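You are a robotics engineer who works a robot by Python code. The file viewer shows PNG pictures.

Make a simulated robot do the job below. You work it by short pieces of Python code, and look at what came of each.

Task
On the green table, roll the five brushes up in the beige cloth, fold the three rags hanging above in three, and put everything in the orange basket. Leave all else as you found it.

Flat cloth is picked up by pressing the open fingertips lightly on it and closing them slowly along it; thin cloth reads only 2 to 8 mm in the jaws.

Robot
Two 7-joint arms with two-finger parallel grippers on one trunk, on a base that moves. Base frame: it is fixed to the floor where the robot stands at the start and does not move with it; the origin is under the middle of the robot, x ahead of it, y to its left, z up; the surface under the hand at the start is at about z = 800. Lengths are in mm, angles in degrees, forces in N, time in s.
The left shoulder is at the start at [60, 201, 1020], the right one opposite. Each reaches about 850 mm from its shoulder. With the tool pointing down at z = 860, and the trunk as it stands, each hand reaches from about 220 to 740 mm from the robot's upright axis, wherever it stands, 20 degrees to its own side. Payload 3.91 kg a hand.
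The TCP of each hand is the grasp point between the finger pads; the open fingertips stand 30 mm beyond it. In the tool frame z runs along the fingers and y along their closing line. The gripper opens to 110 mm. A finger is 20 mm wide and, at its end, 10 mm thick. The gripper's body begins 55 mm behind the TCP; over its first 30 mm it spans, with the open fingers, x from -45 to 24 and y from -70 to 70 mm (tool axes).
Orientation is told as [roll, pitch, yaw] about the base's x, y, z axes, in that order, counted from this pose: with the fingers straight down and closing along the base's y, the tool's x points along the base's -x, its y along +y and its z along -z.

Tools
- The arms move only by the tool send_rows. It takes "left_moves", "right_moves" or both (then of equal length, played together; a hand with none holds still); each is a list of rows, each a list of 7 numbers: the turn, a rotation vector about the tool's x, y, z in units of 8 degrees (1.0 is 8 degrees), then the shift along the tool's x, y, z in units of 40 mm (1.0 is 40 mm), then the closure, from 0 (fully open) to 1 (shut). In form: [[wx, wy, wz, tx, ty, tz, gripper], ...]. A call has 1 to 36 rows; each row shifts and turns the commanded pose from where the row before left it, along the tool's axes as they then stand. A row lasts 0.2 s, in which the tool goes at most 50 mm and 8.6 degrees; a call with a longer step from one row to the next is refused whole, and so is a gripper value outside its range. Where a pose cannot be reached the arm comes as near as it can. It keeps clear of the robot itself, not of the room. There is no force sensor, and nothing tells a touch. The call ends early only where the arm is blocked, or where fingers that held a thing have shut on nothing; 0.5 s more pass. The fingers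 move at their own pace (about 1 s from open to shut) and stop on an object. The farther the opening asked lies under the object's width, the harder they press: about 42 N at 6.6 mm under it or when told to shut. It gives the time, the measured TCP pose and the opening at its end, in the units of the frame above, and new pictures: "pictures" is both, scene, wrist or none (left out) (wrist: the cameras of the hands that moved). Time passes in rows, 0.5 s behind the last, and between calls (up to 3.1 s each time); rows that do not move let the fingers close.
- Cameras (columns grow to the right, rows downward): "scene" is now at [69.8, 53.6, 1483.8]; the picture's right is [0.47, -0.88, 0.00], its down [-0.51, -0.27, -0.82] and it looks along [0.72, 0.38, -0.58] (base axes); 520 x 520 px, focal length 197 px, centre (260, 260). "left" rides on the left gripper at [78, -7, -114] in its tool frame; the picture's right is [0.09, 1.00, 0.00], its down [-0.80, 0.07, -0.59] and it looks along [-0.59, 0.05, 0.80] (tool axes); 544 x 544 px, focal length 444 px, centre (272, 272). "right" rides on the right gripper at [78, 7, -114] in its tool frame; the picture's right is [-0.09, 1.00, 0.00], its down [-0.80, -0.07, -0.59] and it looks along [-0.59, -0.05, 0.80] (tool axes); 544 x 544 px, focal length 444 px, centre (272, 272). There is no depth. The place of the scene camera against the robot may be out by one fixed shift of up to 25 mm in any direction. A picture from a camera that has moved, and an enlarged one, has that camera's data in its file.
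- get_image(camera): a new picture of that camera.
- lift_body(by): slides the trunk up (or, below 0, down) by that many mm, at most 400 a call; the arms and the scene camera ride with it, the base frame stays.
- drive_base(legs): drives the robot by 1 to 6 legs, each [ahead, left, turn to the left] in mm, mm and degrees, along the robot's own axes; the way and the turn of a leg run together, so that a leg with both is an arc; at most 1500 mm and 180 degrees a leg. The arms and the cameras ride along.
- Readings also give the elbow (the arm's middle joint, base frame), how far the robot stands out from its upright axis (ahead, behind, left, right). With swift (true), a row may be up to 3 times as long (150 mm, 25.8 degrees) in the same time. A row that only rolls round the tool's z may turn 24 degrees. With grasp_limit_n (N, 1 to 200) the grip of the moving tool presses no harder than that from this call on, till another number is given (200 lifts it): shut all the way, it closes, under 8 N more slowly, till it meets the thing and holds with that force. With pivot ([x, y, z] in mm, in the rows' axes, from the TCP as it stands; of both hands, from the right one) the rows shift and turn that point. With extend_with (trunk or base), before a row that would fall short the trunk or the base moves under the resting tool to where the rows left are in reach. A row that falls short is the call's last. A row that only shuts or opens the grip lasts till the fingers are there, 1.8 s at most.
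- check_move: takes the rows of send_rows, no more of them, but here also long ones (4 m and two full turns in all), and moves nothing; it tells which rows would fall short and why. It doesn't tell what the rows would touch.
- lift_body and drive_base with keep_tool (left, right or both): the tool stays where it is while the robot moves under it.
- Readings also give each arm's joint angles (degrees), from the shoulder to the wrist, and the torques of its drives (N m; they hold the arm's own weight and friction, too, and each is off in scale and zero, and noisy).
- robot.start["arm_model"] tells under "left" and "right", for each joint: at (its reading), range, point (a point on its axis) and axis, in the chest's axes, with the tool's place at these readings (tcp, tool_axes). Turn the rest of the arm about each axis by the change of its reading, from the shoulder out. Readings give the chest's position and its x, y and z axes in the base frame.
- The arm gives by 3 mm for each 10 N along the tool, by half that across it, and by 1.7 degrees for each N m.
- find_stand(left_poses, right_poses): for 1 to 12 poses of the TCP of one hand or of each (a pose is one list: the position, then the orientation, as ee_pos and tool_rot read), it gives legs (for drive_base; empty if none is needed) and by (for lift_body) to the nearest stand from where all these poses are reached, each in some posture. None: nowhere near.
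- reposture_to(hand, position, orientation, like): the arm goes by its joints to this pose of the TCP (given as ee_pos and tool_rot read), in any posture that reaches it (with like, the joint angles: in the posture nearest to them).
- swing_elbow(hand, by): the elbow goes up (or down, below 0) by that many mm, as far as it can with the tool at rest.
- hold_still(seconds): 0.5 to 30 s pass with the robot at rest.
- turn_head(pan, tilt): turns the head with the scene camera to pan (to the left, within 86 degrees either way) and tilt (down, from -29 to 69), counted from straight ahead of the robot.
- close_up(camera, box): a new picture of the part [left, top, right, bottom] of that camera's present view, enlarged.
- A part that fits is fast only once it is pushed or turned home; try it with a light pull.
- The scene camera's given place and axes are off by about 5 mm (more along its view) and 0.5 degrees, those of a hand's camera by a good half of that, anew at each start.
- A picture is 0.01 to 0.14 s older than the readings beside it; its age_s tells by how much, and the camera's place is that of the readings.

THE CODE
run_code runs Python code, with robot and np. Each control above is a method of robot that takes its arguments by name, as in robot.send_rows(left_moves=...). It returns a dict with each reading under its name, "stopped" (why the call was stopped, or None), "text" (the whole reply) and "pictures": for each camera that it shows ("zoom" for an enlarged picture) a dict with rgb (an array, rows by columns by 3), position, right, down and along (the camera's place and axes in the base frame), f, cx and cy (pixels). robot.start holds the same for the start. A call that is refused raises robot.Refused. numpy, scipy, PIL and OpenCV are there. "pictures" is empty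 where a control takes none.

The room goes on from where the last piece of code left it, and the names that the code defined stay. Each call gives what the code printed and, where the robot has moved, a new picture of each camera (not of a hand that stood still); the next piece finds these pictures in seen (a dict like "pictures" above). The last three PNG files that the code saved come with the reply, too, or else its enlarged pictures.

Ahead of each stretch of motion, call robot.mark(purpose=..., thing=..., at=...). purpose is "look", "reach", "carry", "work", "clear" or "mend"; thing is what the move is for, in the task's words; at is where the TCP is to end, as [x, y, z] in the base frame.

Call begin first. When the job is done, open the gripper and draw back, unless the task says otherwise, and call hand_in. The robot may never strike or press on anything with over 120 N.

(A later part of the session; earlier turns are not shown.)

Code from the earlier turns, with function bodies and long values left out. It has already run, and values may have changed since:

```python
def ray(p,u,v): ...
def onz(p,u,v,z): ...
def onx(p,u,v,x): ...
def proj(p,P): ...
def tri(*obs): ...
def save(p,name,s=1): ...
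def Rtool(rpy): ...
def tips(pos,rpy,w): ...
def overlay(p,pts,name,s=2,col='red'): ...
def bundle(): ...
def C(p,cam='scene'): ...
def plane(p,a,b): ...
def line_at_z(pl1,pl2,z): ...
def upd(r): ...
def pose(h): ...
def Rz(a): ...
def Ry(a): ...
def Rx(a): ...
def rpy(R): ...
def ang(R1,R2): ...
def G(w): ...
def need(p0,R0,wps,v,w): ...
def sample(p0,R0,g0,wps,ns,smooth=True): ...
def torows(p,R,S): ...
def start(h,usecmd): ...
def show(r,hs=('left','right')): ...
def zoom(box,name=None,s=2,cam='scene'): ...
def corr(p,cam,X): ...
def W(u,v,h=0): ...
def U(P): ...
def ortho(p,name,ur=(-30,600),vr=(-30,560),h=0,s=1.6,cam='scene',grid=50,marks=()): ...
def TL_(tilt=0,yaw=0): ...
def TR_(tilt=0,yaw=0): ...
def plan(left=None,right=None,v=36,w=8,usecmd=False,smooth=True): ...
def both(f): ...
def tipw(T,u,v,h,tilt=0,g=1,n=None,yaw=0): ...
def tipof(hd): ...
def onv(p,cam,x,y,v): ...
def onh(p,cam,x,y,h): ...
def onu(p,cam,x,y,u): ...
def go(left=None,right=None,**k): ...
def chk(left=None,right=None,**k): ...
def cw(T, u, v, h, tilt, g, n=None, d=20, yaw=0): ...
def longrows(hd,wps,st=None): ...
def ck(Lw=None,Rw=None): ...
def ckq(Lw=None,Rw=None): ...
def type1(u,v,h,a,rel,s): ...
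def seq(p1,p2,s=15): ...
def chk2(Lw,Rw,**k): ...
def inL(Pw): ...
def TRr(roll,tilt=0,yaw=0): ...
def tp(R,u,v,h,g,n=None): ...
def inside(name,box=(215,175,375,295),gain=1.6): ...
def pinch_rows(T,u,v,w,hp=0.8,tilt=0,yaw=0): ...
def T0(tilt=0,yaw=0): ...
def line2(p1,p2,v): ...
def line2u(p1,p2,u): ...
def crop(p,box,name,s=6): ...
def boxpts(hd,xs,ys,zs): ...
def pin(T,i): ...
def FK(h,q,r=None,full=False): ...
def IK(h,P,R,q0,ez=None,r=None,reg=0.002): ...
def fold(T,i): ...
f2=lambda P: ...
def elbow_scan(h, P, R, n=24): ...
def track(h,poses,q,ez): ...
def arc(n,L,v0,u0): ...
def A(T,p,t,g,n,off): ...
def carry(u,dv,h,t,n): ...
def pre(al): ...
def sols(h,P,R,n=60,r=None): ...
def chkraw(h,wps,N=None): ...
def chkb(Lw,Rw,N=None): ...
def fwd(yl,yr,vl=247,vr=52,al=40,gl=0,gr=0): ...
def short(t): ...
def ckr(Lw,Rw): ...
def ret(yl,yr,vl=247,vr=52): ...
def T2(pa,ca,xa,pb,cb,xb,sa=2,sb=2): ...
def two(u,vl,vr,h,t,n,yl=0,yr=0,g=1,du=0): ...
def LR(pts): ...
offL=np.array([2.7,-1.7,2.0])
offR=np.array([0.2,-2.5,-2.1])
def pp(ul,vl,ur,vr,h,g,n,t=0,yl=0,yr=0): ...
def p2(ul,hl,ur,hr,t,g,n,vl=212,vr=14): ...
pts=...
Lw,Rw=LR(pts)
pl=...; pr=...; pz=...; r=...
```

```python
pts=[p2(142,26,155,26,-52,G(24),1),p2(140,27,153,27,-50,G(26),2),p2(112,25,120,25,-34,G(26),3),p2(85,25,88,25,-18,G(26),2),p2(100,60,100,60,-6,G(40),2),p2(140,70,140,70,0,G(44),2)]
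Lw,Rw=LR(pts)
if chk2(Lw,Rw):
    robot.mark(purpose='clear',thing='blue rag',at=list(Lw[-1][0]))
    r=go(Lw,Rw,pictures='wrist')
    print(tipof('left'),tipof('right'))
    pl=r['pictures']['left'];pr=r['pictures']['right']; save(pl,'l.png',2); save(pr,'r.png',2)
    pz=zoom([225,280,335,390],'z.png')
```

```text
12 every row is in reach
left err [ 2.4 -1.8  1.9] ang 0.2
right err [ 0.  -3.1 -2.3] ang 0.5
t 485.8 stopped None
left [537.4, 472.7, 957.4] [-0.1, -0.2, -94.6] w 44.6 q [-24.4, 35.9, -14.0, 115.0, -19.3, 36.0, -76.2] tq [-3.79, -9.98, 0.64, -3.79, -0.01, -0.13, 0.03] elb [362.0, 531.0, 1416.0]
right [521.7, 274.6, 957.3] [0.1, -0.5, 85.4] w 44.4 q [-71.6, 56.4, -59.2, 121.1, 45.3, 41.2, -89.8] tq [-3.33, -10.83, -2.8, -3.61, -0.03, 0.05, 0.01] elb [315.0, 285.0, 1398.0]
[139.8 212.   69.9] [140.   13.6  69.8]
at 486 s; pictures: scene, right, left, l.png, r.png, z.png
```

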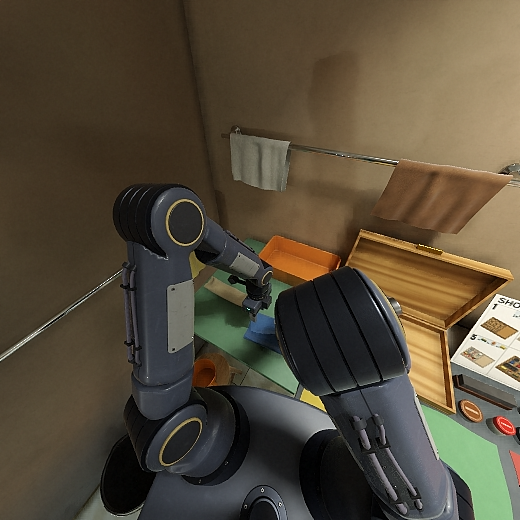

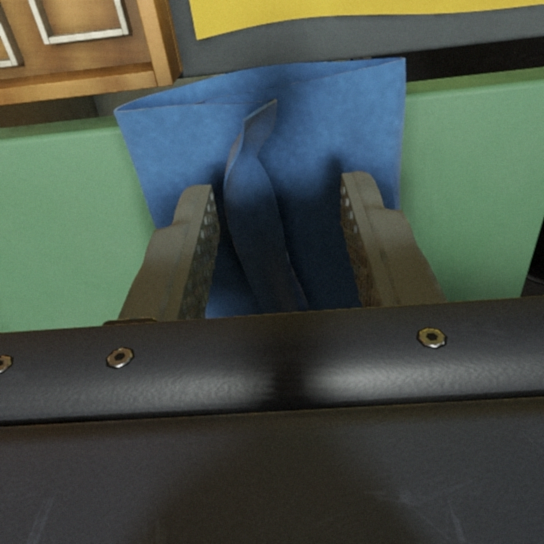

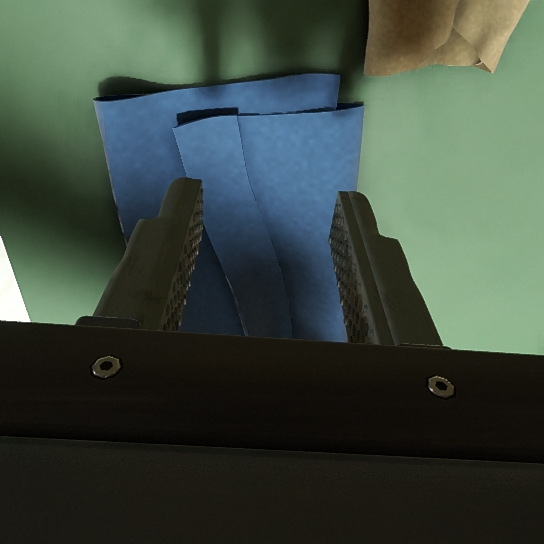

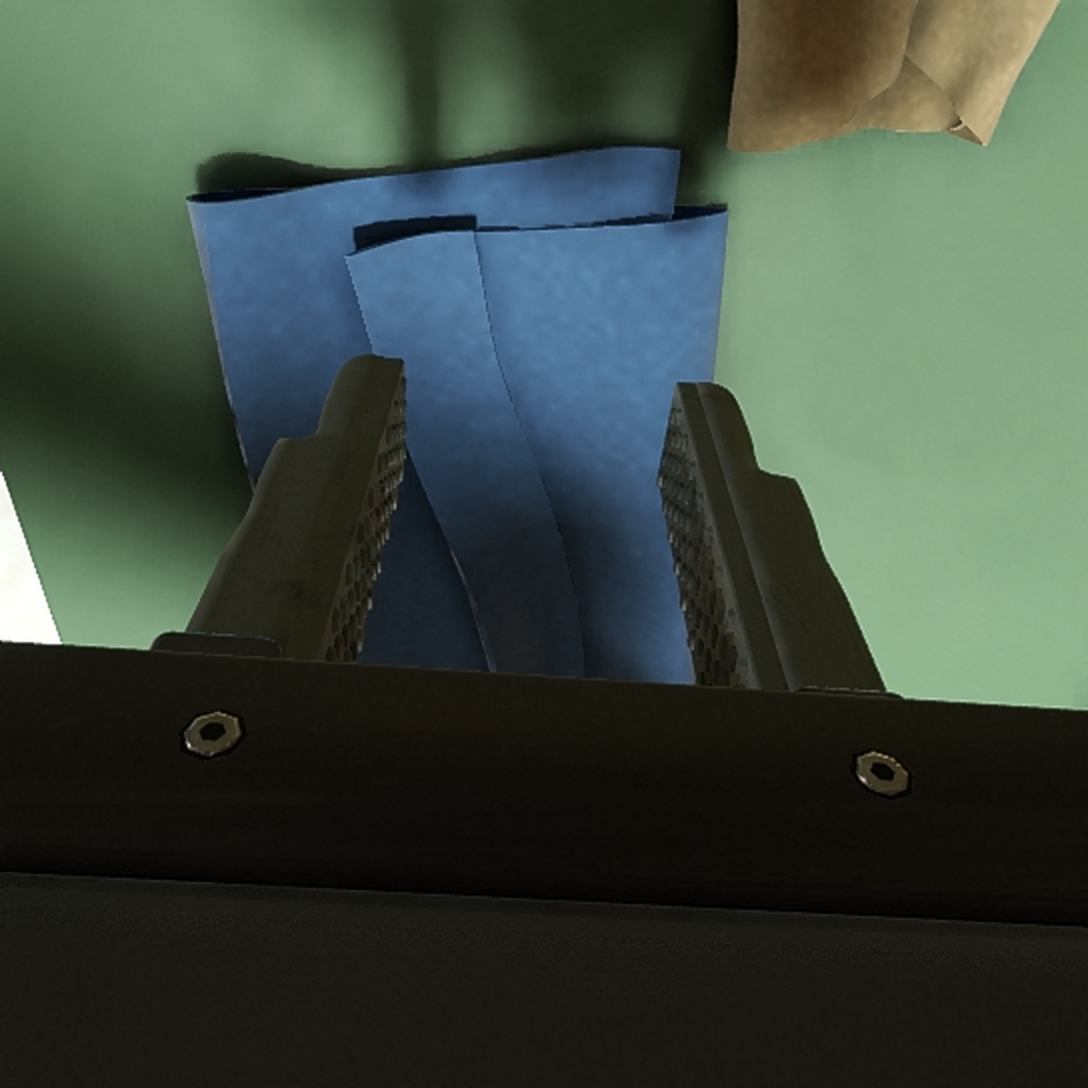

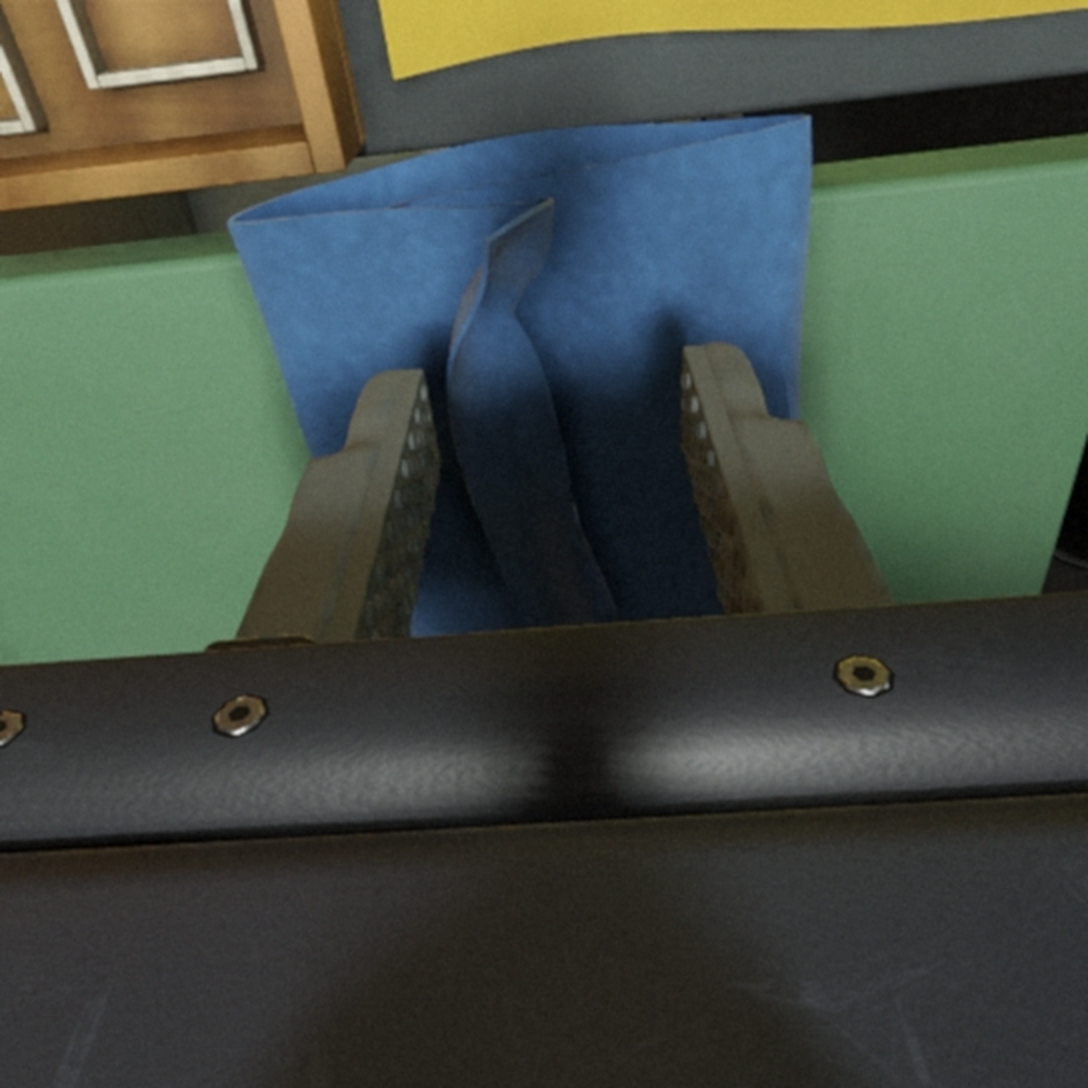

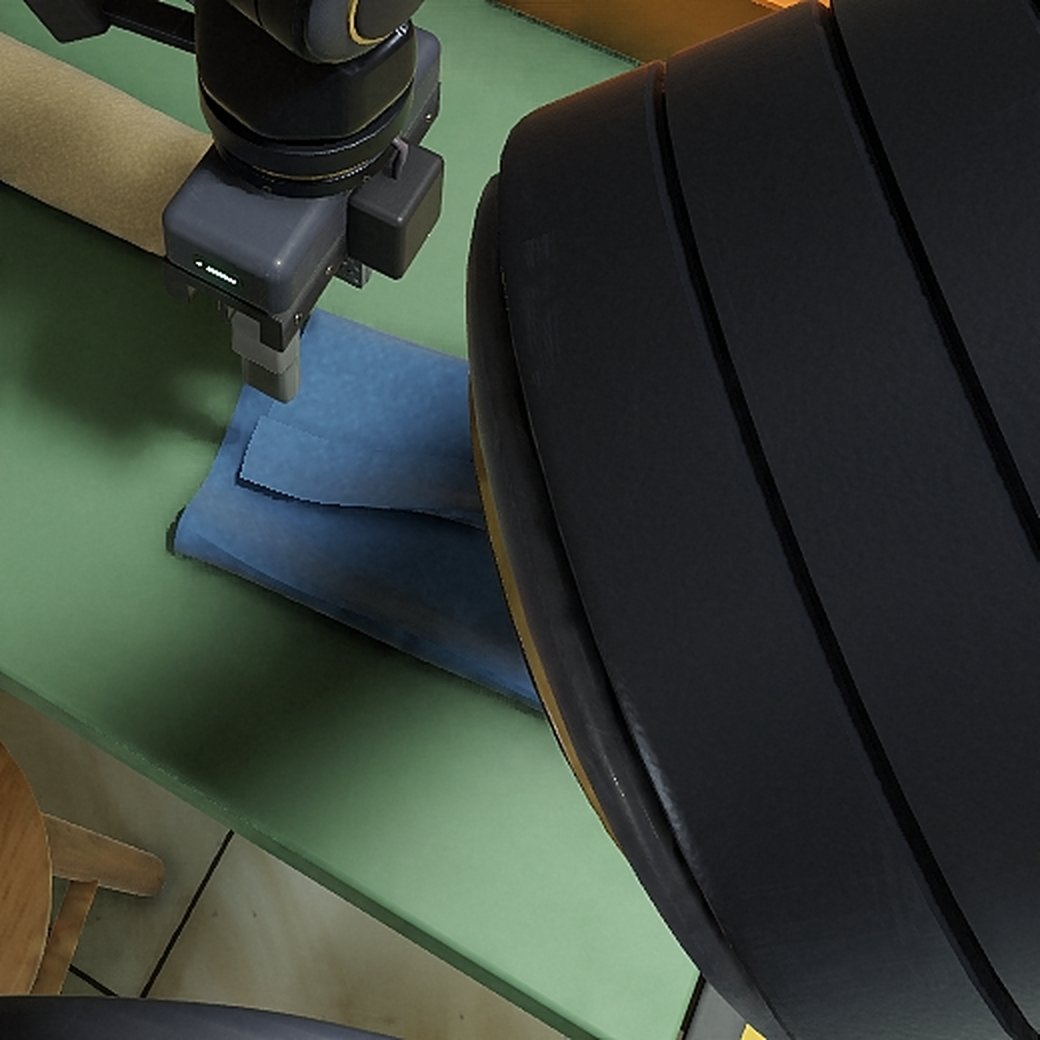

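```python
print('L hem corner',T2(pl,'left',(477,232),pz,'scene',(260,418)))
print('L crest',T2(pl,'left',(347,257),pz,'scene',(241,478)))
print('L fold1',T2(pl,'left',(188,200),pz,'scene',(176,545)))
for p in [(477,232),(495,350),(530,450),(565,550),(582,670),(347,257),(410,450),(455,550),(492,665),(727,210),(715,380),(690,670),(188,200),(250,480),(680,150)]:
    print('L',p,np.round(onh(pl,'left',p[0]/2,p[1]/2,10),1))
for p in [(490,240),(455,330),(450,400),(470,500),(515,620),(553,200),(520,310),(555,410),(580,520),(618,615),(230,222),(310,455),(810,117),(798,415)]:
    print('R',p,np.round(onh(pr,'right',p[0]/2,p[1]/2,10),1),np.round(onh(pr,'right',p[0]/2,p[1]/2,22),1))
zl=zoom([150,80,330,340],'zl.png',cam='left');zr=zoom([170,60,370,320],'zr.png',cam='right')
```

```text
L hem corner (array([125. , 224.9,   7. ]), [0.4, 0.4])
L crest (array([ 97.5, 217.6,  11.3]), [0.5, 0.5])
L fold1 (array([ 63.5, 225.9,   8.8]), [0.7, 0.7])
L (477, 232) [125.4 225.6  10. ]
L (495, 350) [130.9 198.3  10. ]
L (530, 450) [141.3 171.7  10. ]
L (565, 550) [153.5 140.6  10. ]
L (582, 670) [163.5  94.8  10. ]
L (347, 257) [ 96.9 217.5  10. ]
L (410, 450) [110.7 168.9  10. ]
L (455, 550) [123.1 137.8  10. ]
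L (492, 665) [135.7  94.4  10. ]
L (727, 210) [178.8 235.1  10. ]
L (715, 380) [184.4 195.3  10. ]
L (690, 670) [196.7  97.9  10. ]
L (188, 200) [ 63.4 226.8  10. ]
L (250, 480) [ 68.9 155.9  10. ]
L (680, 150) [166.6 246.1  10. ]
R (490, 240) [153.1   1.8  10. ] [152.1  -2.   22. ]
R (455, 330) [164.2  22.4  10. ] [162.5  17.3  22. ]
R (450, 400) [168.4  40.8  10. ] [166.4  34.7  22. ]
R (470, 500) [167.7  71.6  10. ] [165.8  63.6  22. ]
R (515, 620) [160.3 116.4  10. ] [158.9 105.8  22. ]
R (553, 200) [138.2  -5.6  10. ] [138.  -9.  22.]
R (520, 310) [148.1  18.8  10. ] [147.4  14.   22. ]
R (555, 410) [142.1  46.2  10. ] [141.8  39.7  22. ]
R (580, 520) [138.1  81.2  10. ] [138.   72.6  22. ]
R (618, 615) [129.1 117.5  10. ] [129.5 106.7  22. ]
R (230, 222) [210.3  -7.6  10. ] [205.8 -10.9  22. ]
R (310, 455) [207.6  53.3  10. ] [203.4  46.4  22. ]
R (810, 117) [ 83.3 -17.3  10. ] [ 86.4 -20.   22. ]
R (798, 415) [80.2 53.5 10. ] [83.5 46.6 22. ]
at 486 s; pictures: zl.png, zr.png
```

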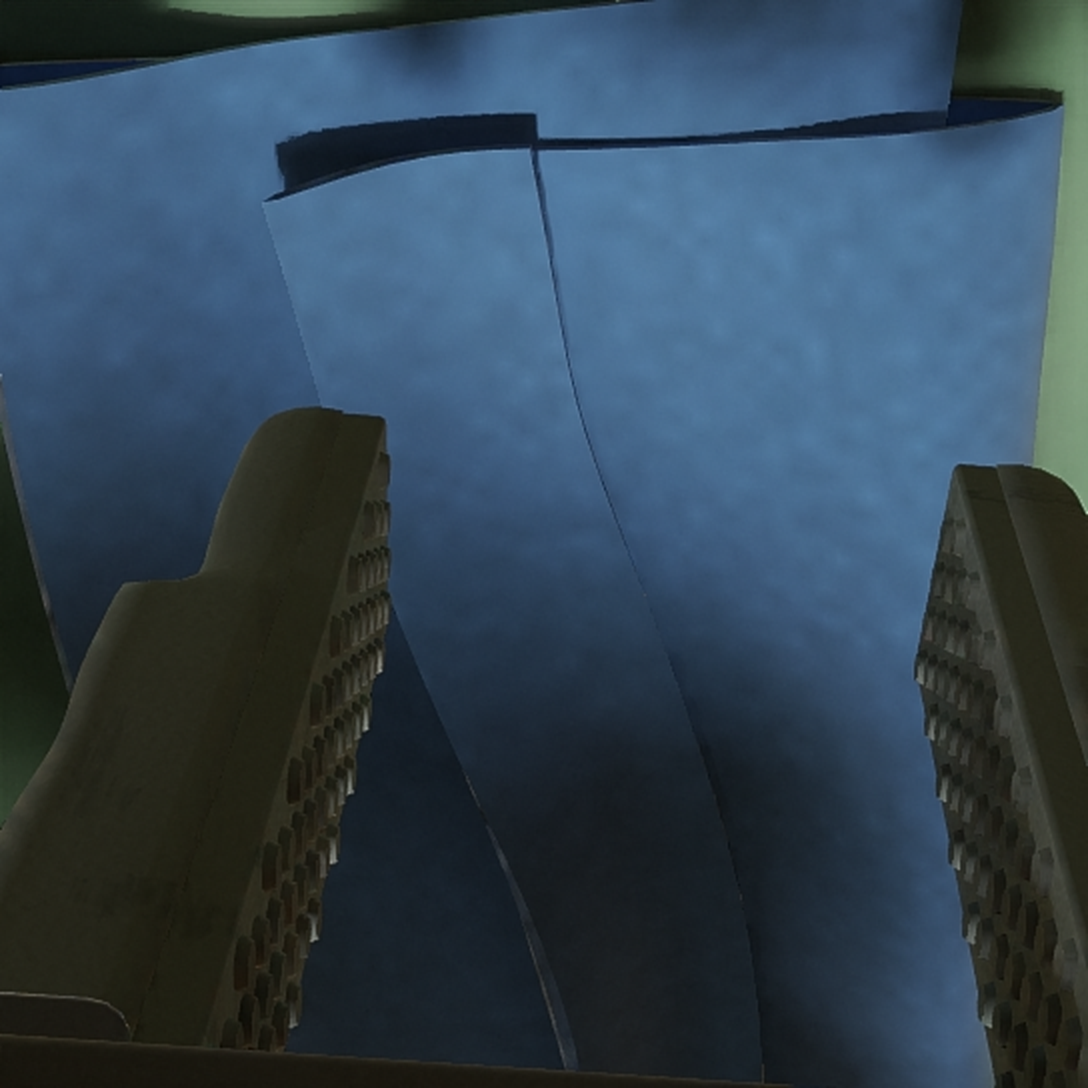

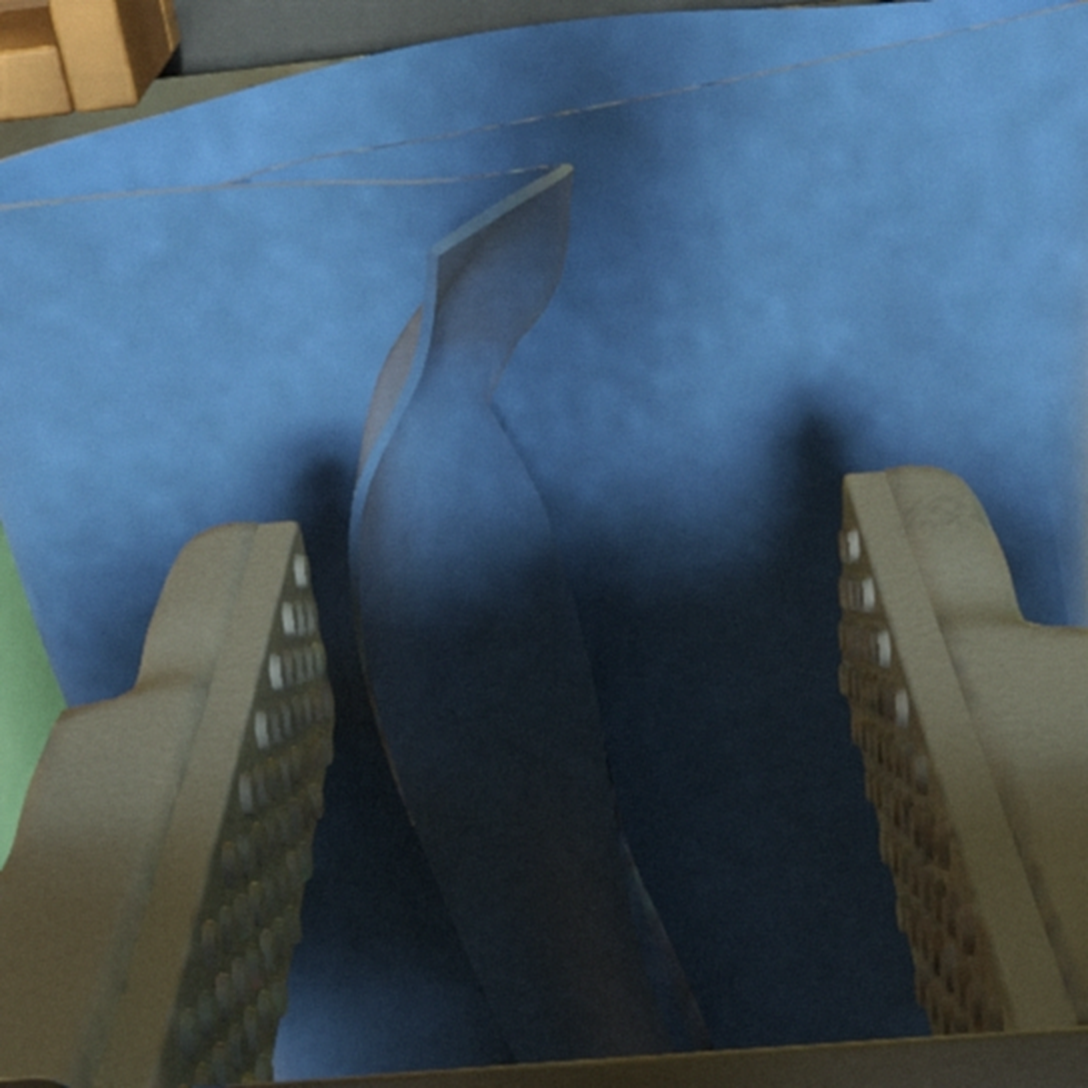

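```python
pr0=pr; pl0=pl
pts=[p2(112,40,160,34,0,G(44),3,vl=205,vr=24)]
Lw,Rw=LR(pts)
if chk2(Lw,Rw):
    robot.mark(purpose='mend',thing='blue rag',at=list(Rw[-1][0]))
    r=go(Lw,Rw,pictures='wrist')
    print(tipof('left'),tipof('right'))
    pl=r['pictures']['left'];pr=r['pictures']['right']; save(pl,'l.png',2); save(pr,'r.png',2)
    pz=zoom([225,280,335,390],'z.png')
```

```text
3 every row is in reach
left err [ 2.2 -1.7  2.2] ang 0.2
right err [-0.7 -2.7 -3. ] ang 0.4
t 486.9 stopped None
left [508.7, 468.1, 927.7] [-0.1, -0.2, -94.6] w 44.6 q [-25.5, 38.5, -15.8, 121.3, -21.3, 27.5, -73.0] tq [-3.77, -10.35, 0.73, -2.9, 0.02, 0.05, -0.05] elb [373.0, 522.0, 1410.0]
right [541.7, 283.4, 920.6] [0.1, -0.4, 85.5] w 44.4 q [-64.2, 61.2, -52.8, 117.0, 48.6, 37.1, -92.0] tq [-3.13, -12.4, -2.44, -3.01, 0.09, -0.09, -0.06] elb [353.0, 300.0, 1375.0]
[111.5 205.1  40.2] [159.3  24.   33.1]
at 487 s; pictures: scene, right, left, l.png, r.png, z.png
```

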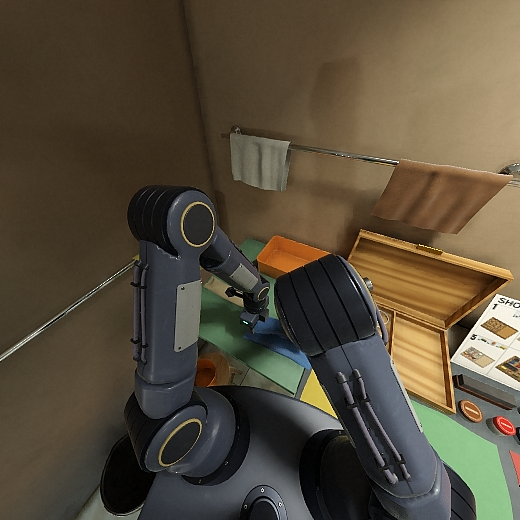

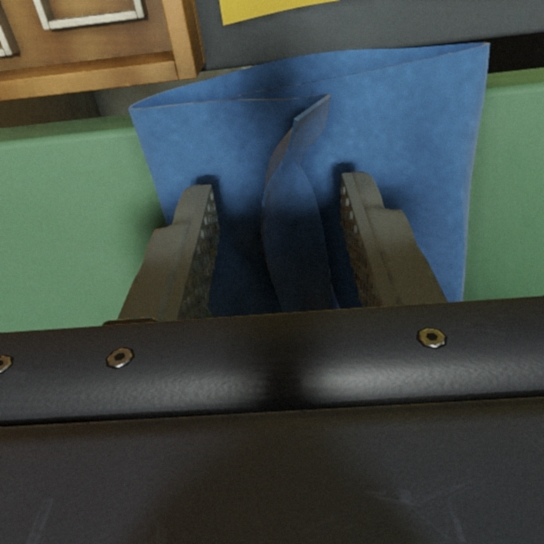

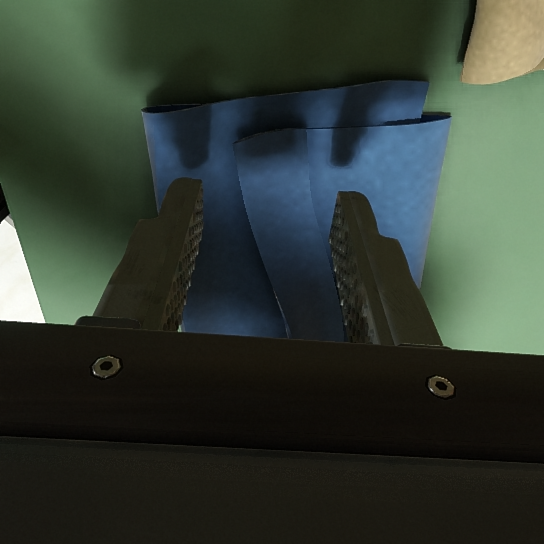

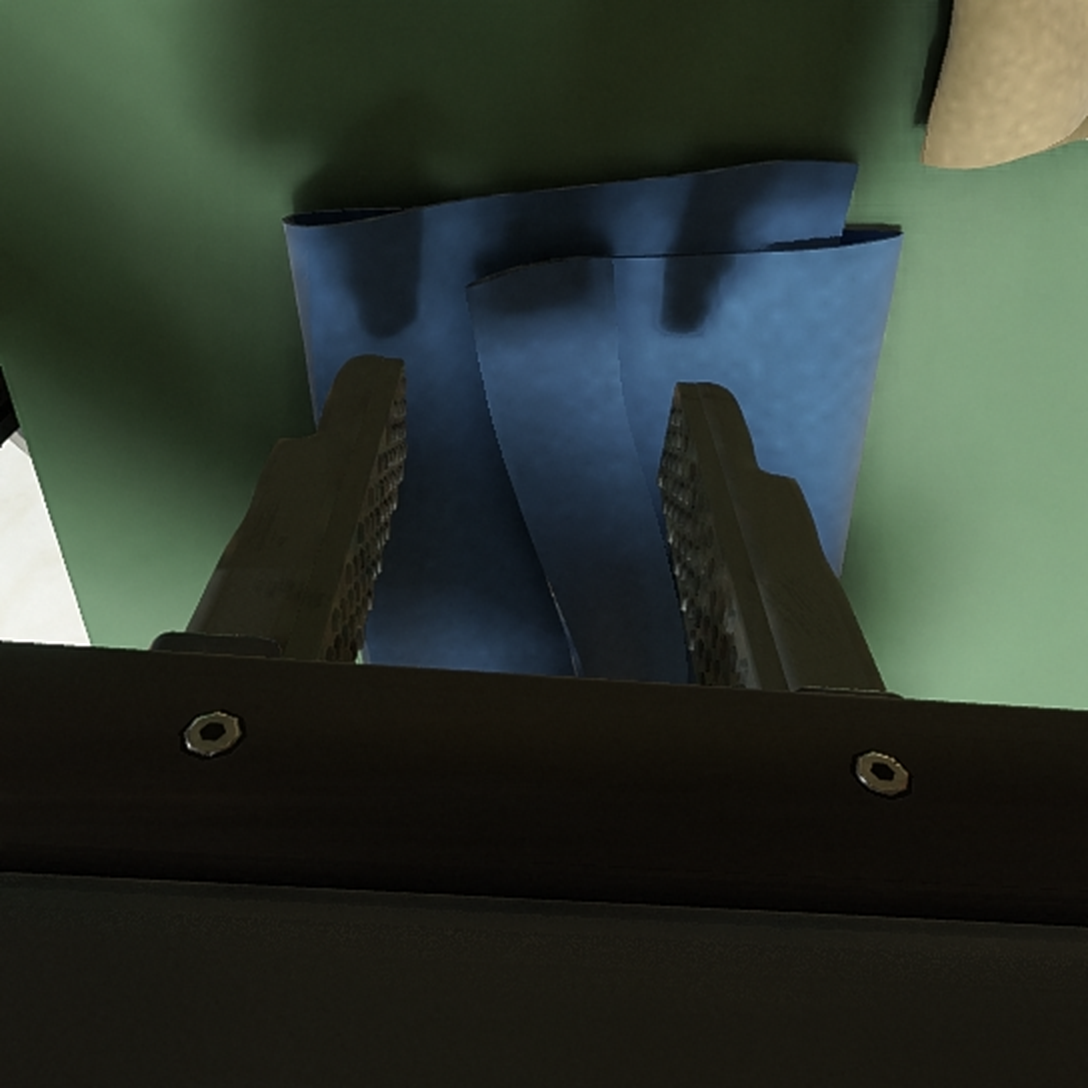

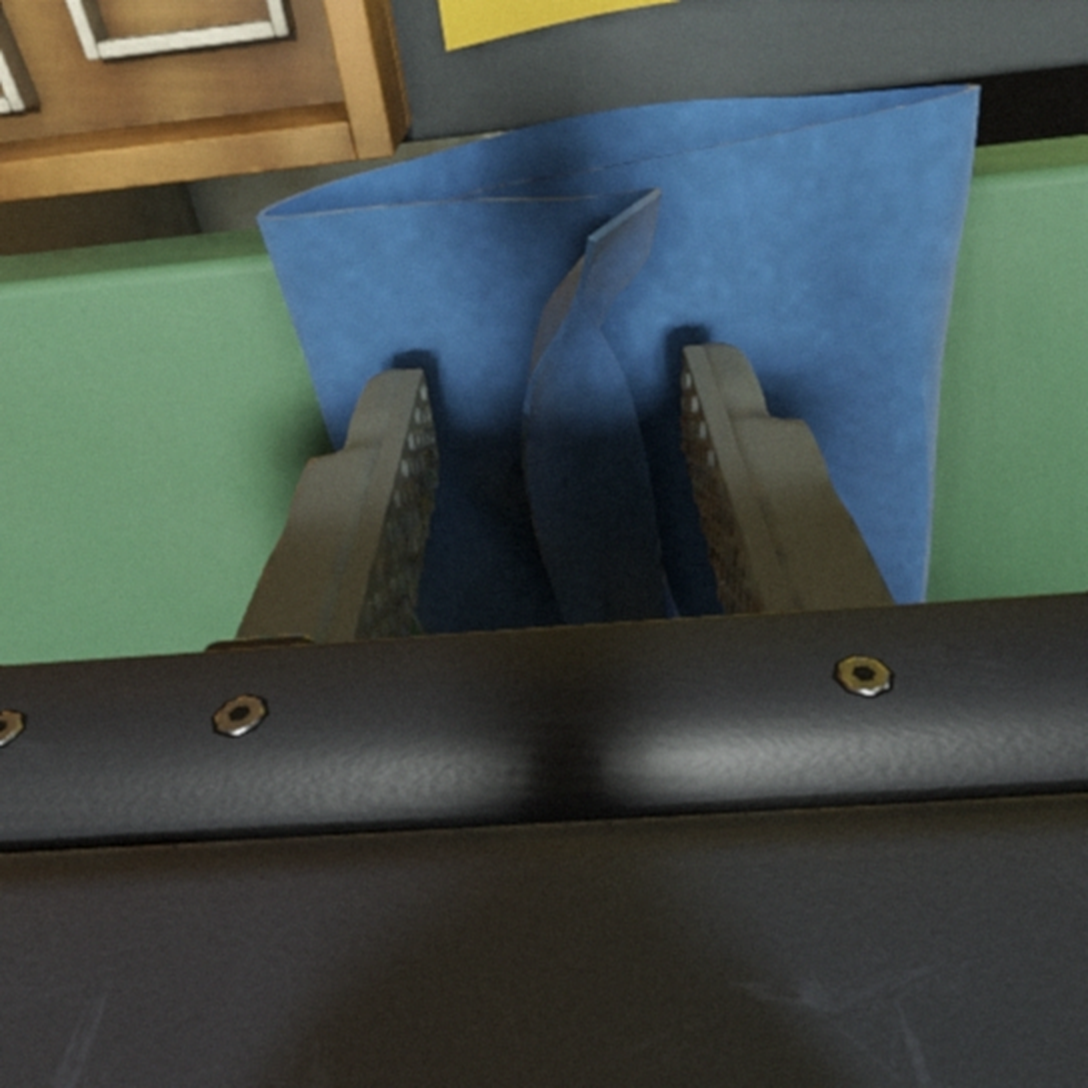

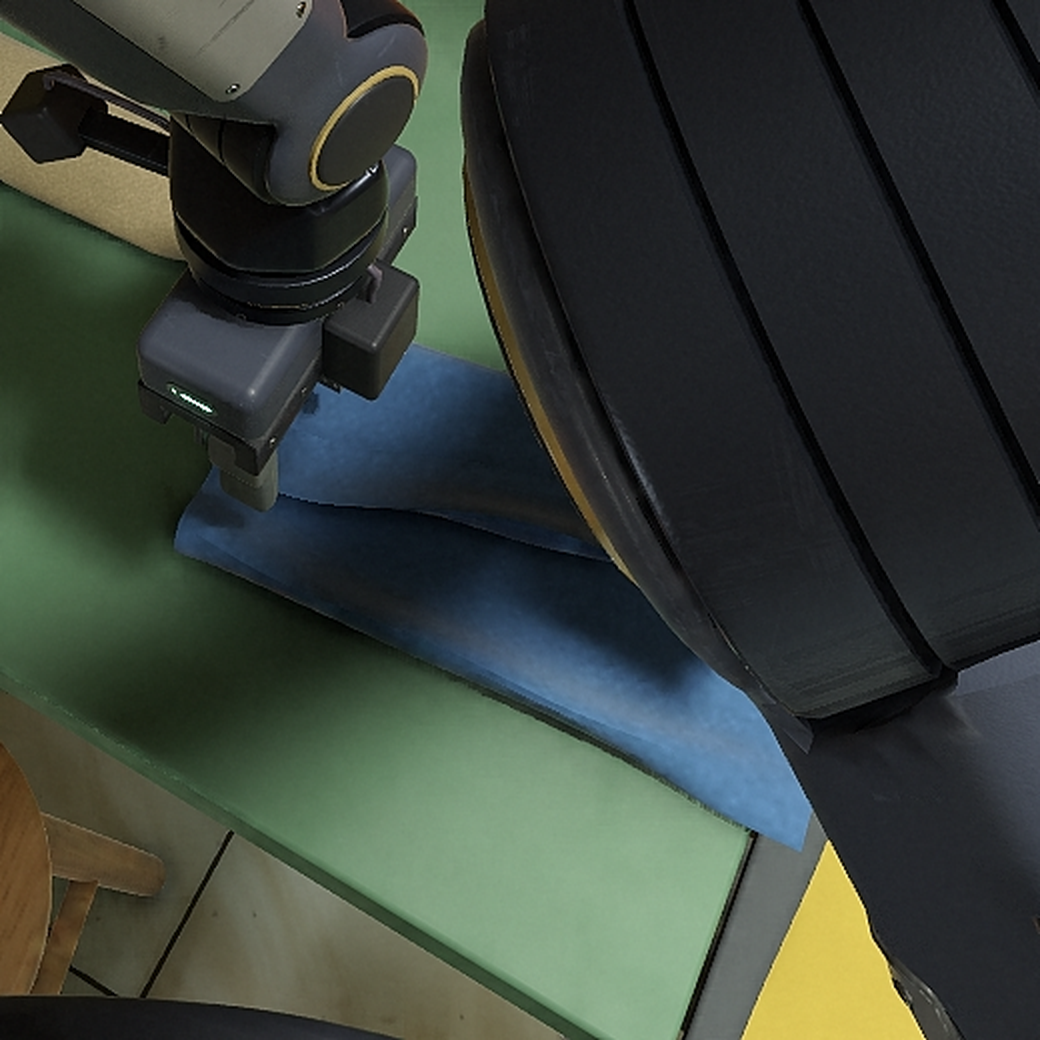

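```python
print('corner',T2(pr0,'right',(490,240),pr,'right',(589,239)))
print('crest',T2(pr0,'right',(553,200),pr,'right',(659,189)))
print('waist',T2(pr0,'right',(516,312),pr,'right',(602,326)))
print('fold2',T2(pr0,'right',(229,222),pr,'right',(259,216)))
print('fold1',T2(pr0,'right',(810,116),pr,'right',(979,86)))
print('Lcorner',T2(pl0,'left',(477,232),pl,'left',(614,258)))
print('Lcrest',T2(pl0,'left',(347,257),pl,'left',(467,287)))
zr=zoom([220,80,360,220],'zr.png',cam='right')
```

```text
corner (array([151.4,  -4.7,  30.2]), [0.0, 0.0])
crest (array([138.1,  -6.5,  12.8]), [0.1, 0.1])
waist (array([149.3,  20.1,   7.7]), [0.1, 0.1])
fold2 (array([207.6,  -9.8,  17.7]), [0.1, 0.1])
fold1 (array([ 81.9, -16.3,   4.7]), [0.0, 0.0])
Lcorner (array([125.2, 223.8,   4.5]), [0.0, 0.0])
Lcrest (array([ 97.2, 218.2,  11.6]), [0.1, 0.1])
at 487 s; pictures: zr.png
```

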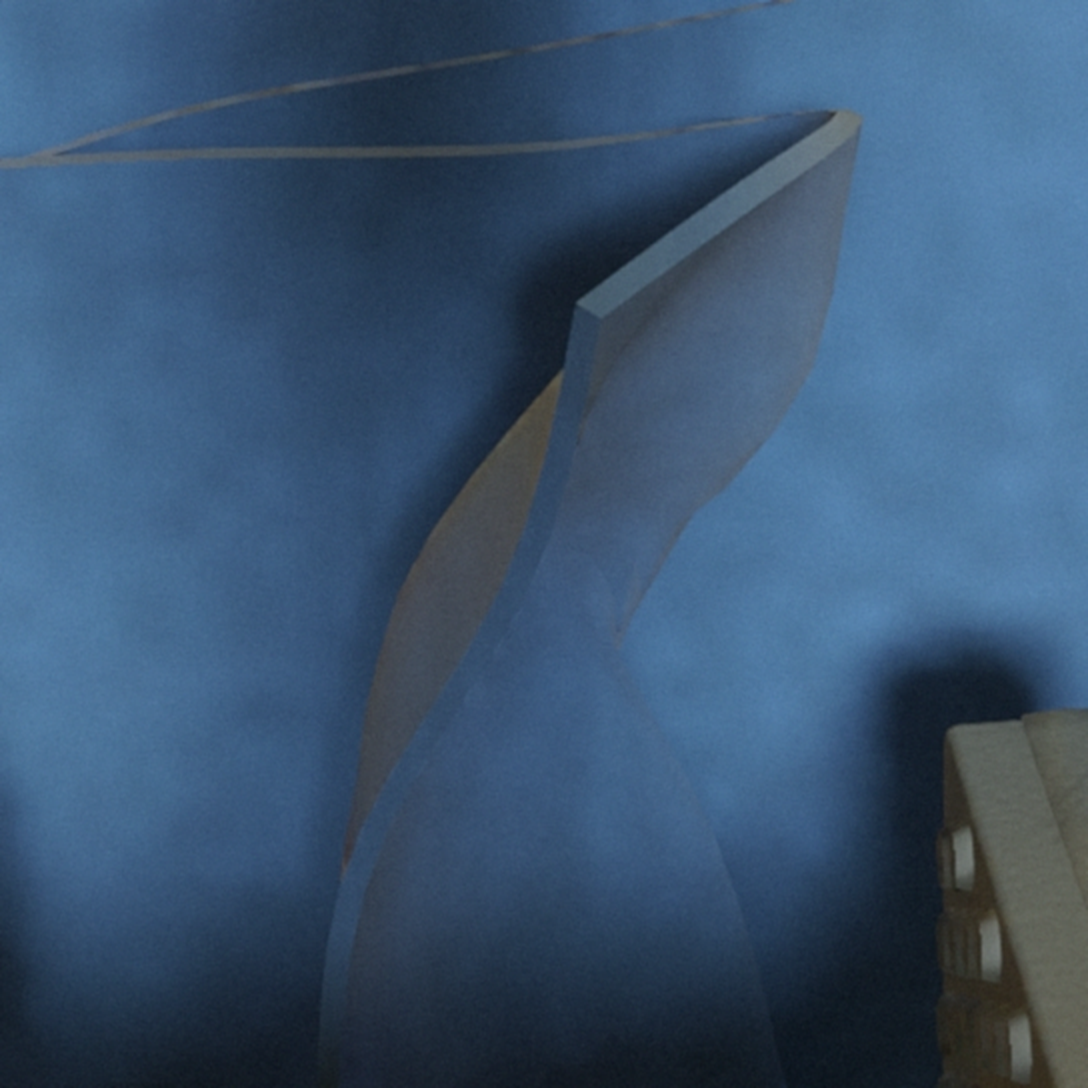

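```python
offR=np.array([-0.6,-2.7,-2.9])
Rw=[A(TR_,(154,11,26),0,G(40),2,offR),A(TR_,(153,10,15),0,G(36),2,offR),A(TR_,(153,10,15),0,G(18),2,offR),A(TR_,(152,10,15),0,1,1,offR)]
robot.mark(purpose='mend',thing='blue rag',at=list(Rw[-1][0]))
r=go(None,Rw,pictures='wrist')
print(tipof('right'))
pr=r['pictures']['right']; zr=zoom([180,80,380,260],'zr.png',cam='right')
```

```text
right err [-0.2 -2.  -2.4] ang 0.4
t 489.6 stopped None
right [533.9, 270.9, 903.0] [0.2, -0.3, 85.5] w 2.5 q [-61.5, 61.8, -50.3, 119.5, 51.9, 33.0, -96.4] tq [-3.05, -12.06, -2.76, -2.94, -0.06, 0.04, 0.02] elb [366.0, 299.0, 1371.0]
[152.4  10.8  15.5]
at 490 s; pictures: scene, right, zr.png
```

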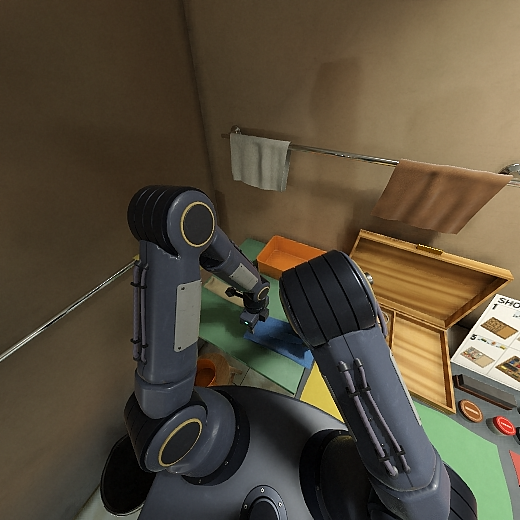

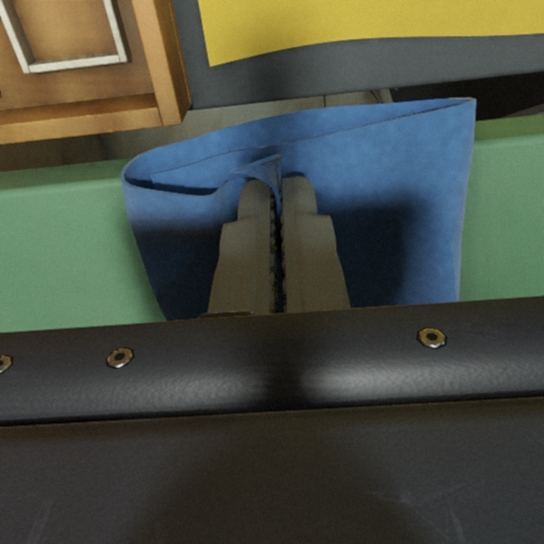

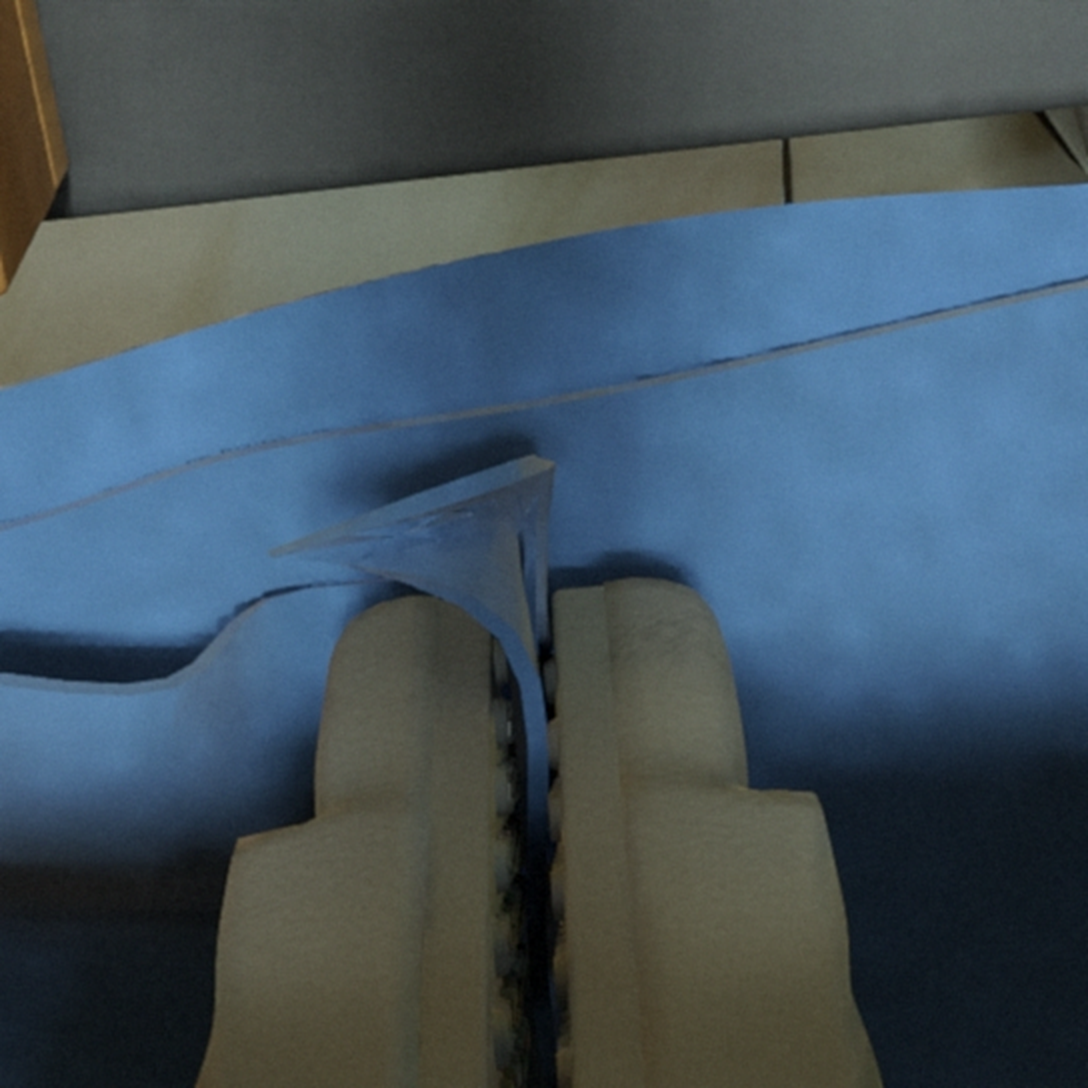

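```python
Rw=[A(TR_,(148,9,34),-5,1,2,offR),A(TR_,(134,8,46),-18,1,2,offR),A(TR_,(116,7,40),-32,1,3,offR)]
S,rows=plan(None,Rw,usecmd=True); t=robot.check_move(**rows)['text']; print(t[:200])
if 'every row' in t:
    robot.mark(purpose='mend',thing='blue rag',at=list(Rw[-1][0]))
    r=go(None,Rw,pictures='wrist')
    print(tipof('right'))
    pr=r['pictures']['right']; pl=robot.get_image(camera='left')['pictures']['left']; save(pl,'l.png',2); save(pr,'r.png',2)
    pz=zoom([225,280,335,390],'z.png')
```

```text
every row is in reach
right err [-0.7 -2.8 -2.4] ang 0.3
t 491.8 stopped None
right [481.5, 271.3, 923.4] [-32.0, -0.3, 85.3] w 2.5 q [-75.3, 56.3, -30.3, 139.8, 65.3, -18.1, -87.5] tq [-1.76, -9.79, -1.73, -1.38, -0.04, -0.59, 0.01] elb [297.0, 286.0, 1400.0]
[116.2   7.   40.5]
at 492 s; pictures: scene, right, l.png, r.png, z.png
```

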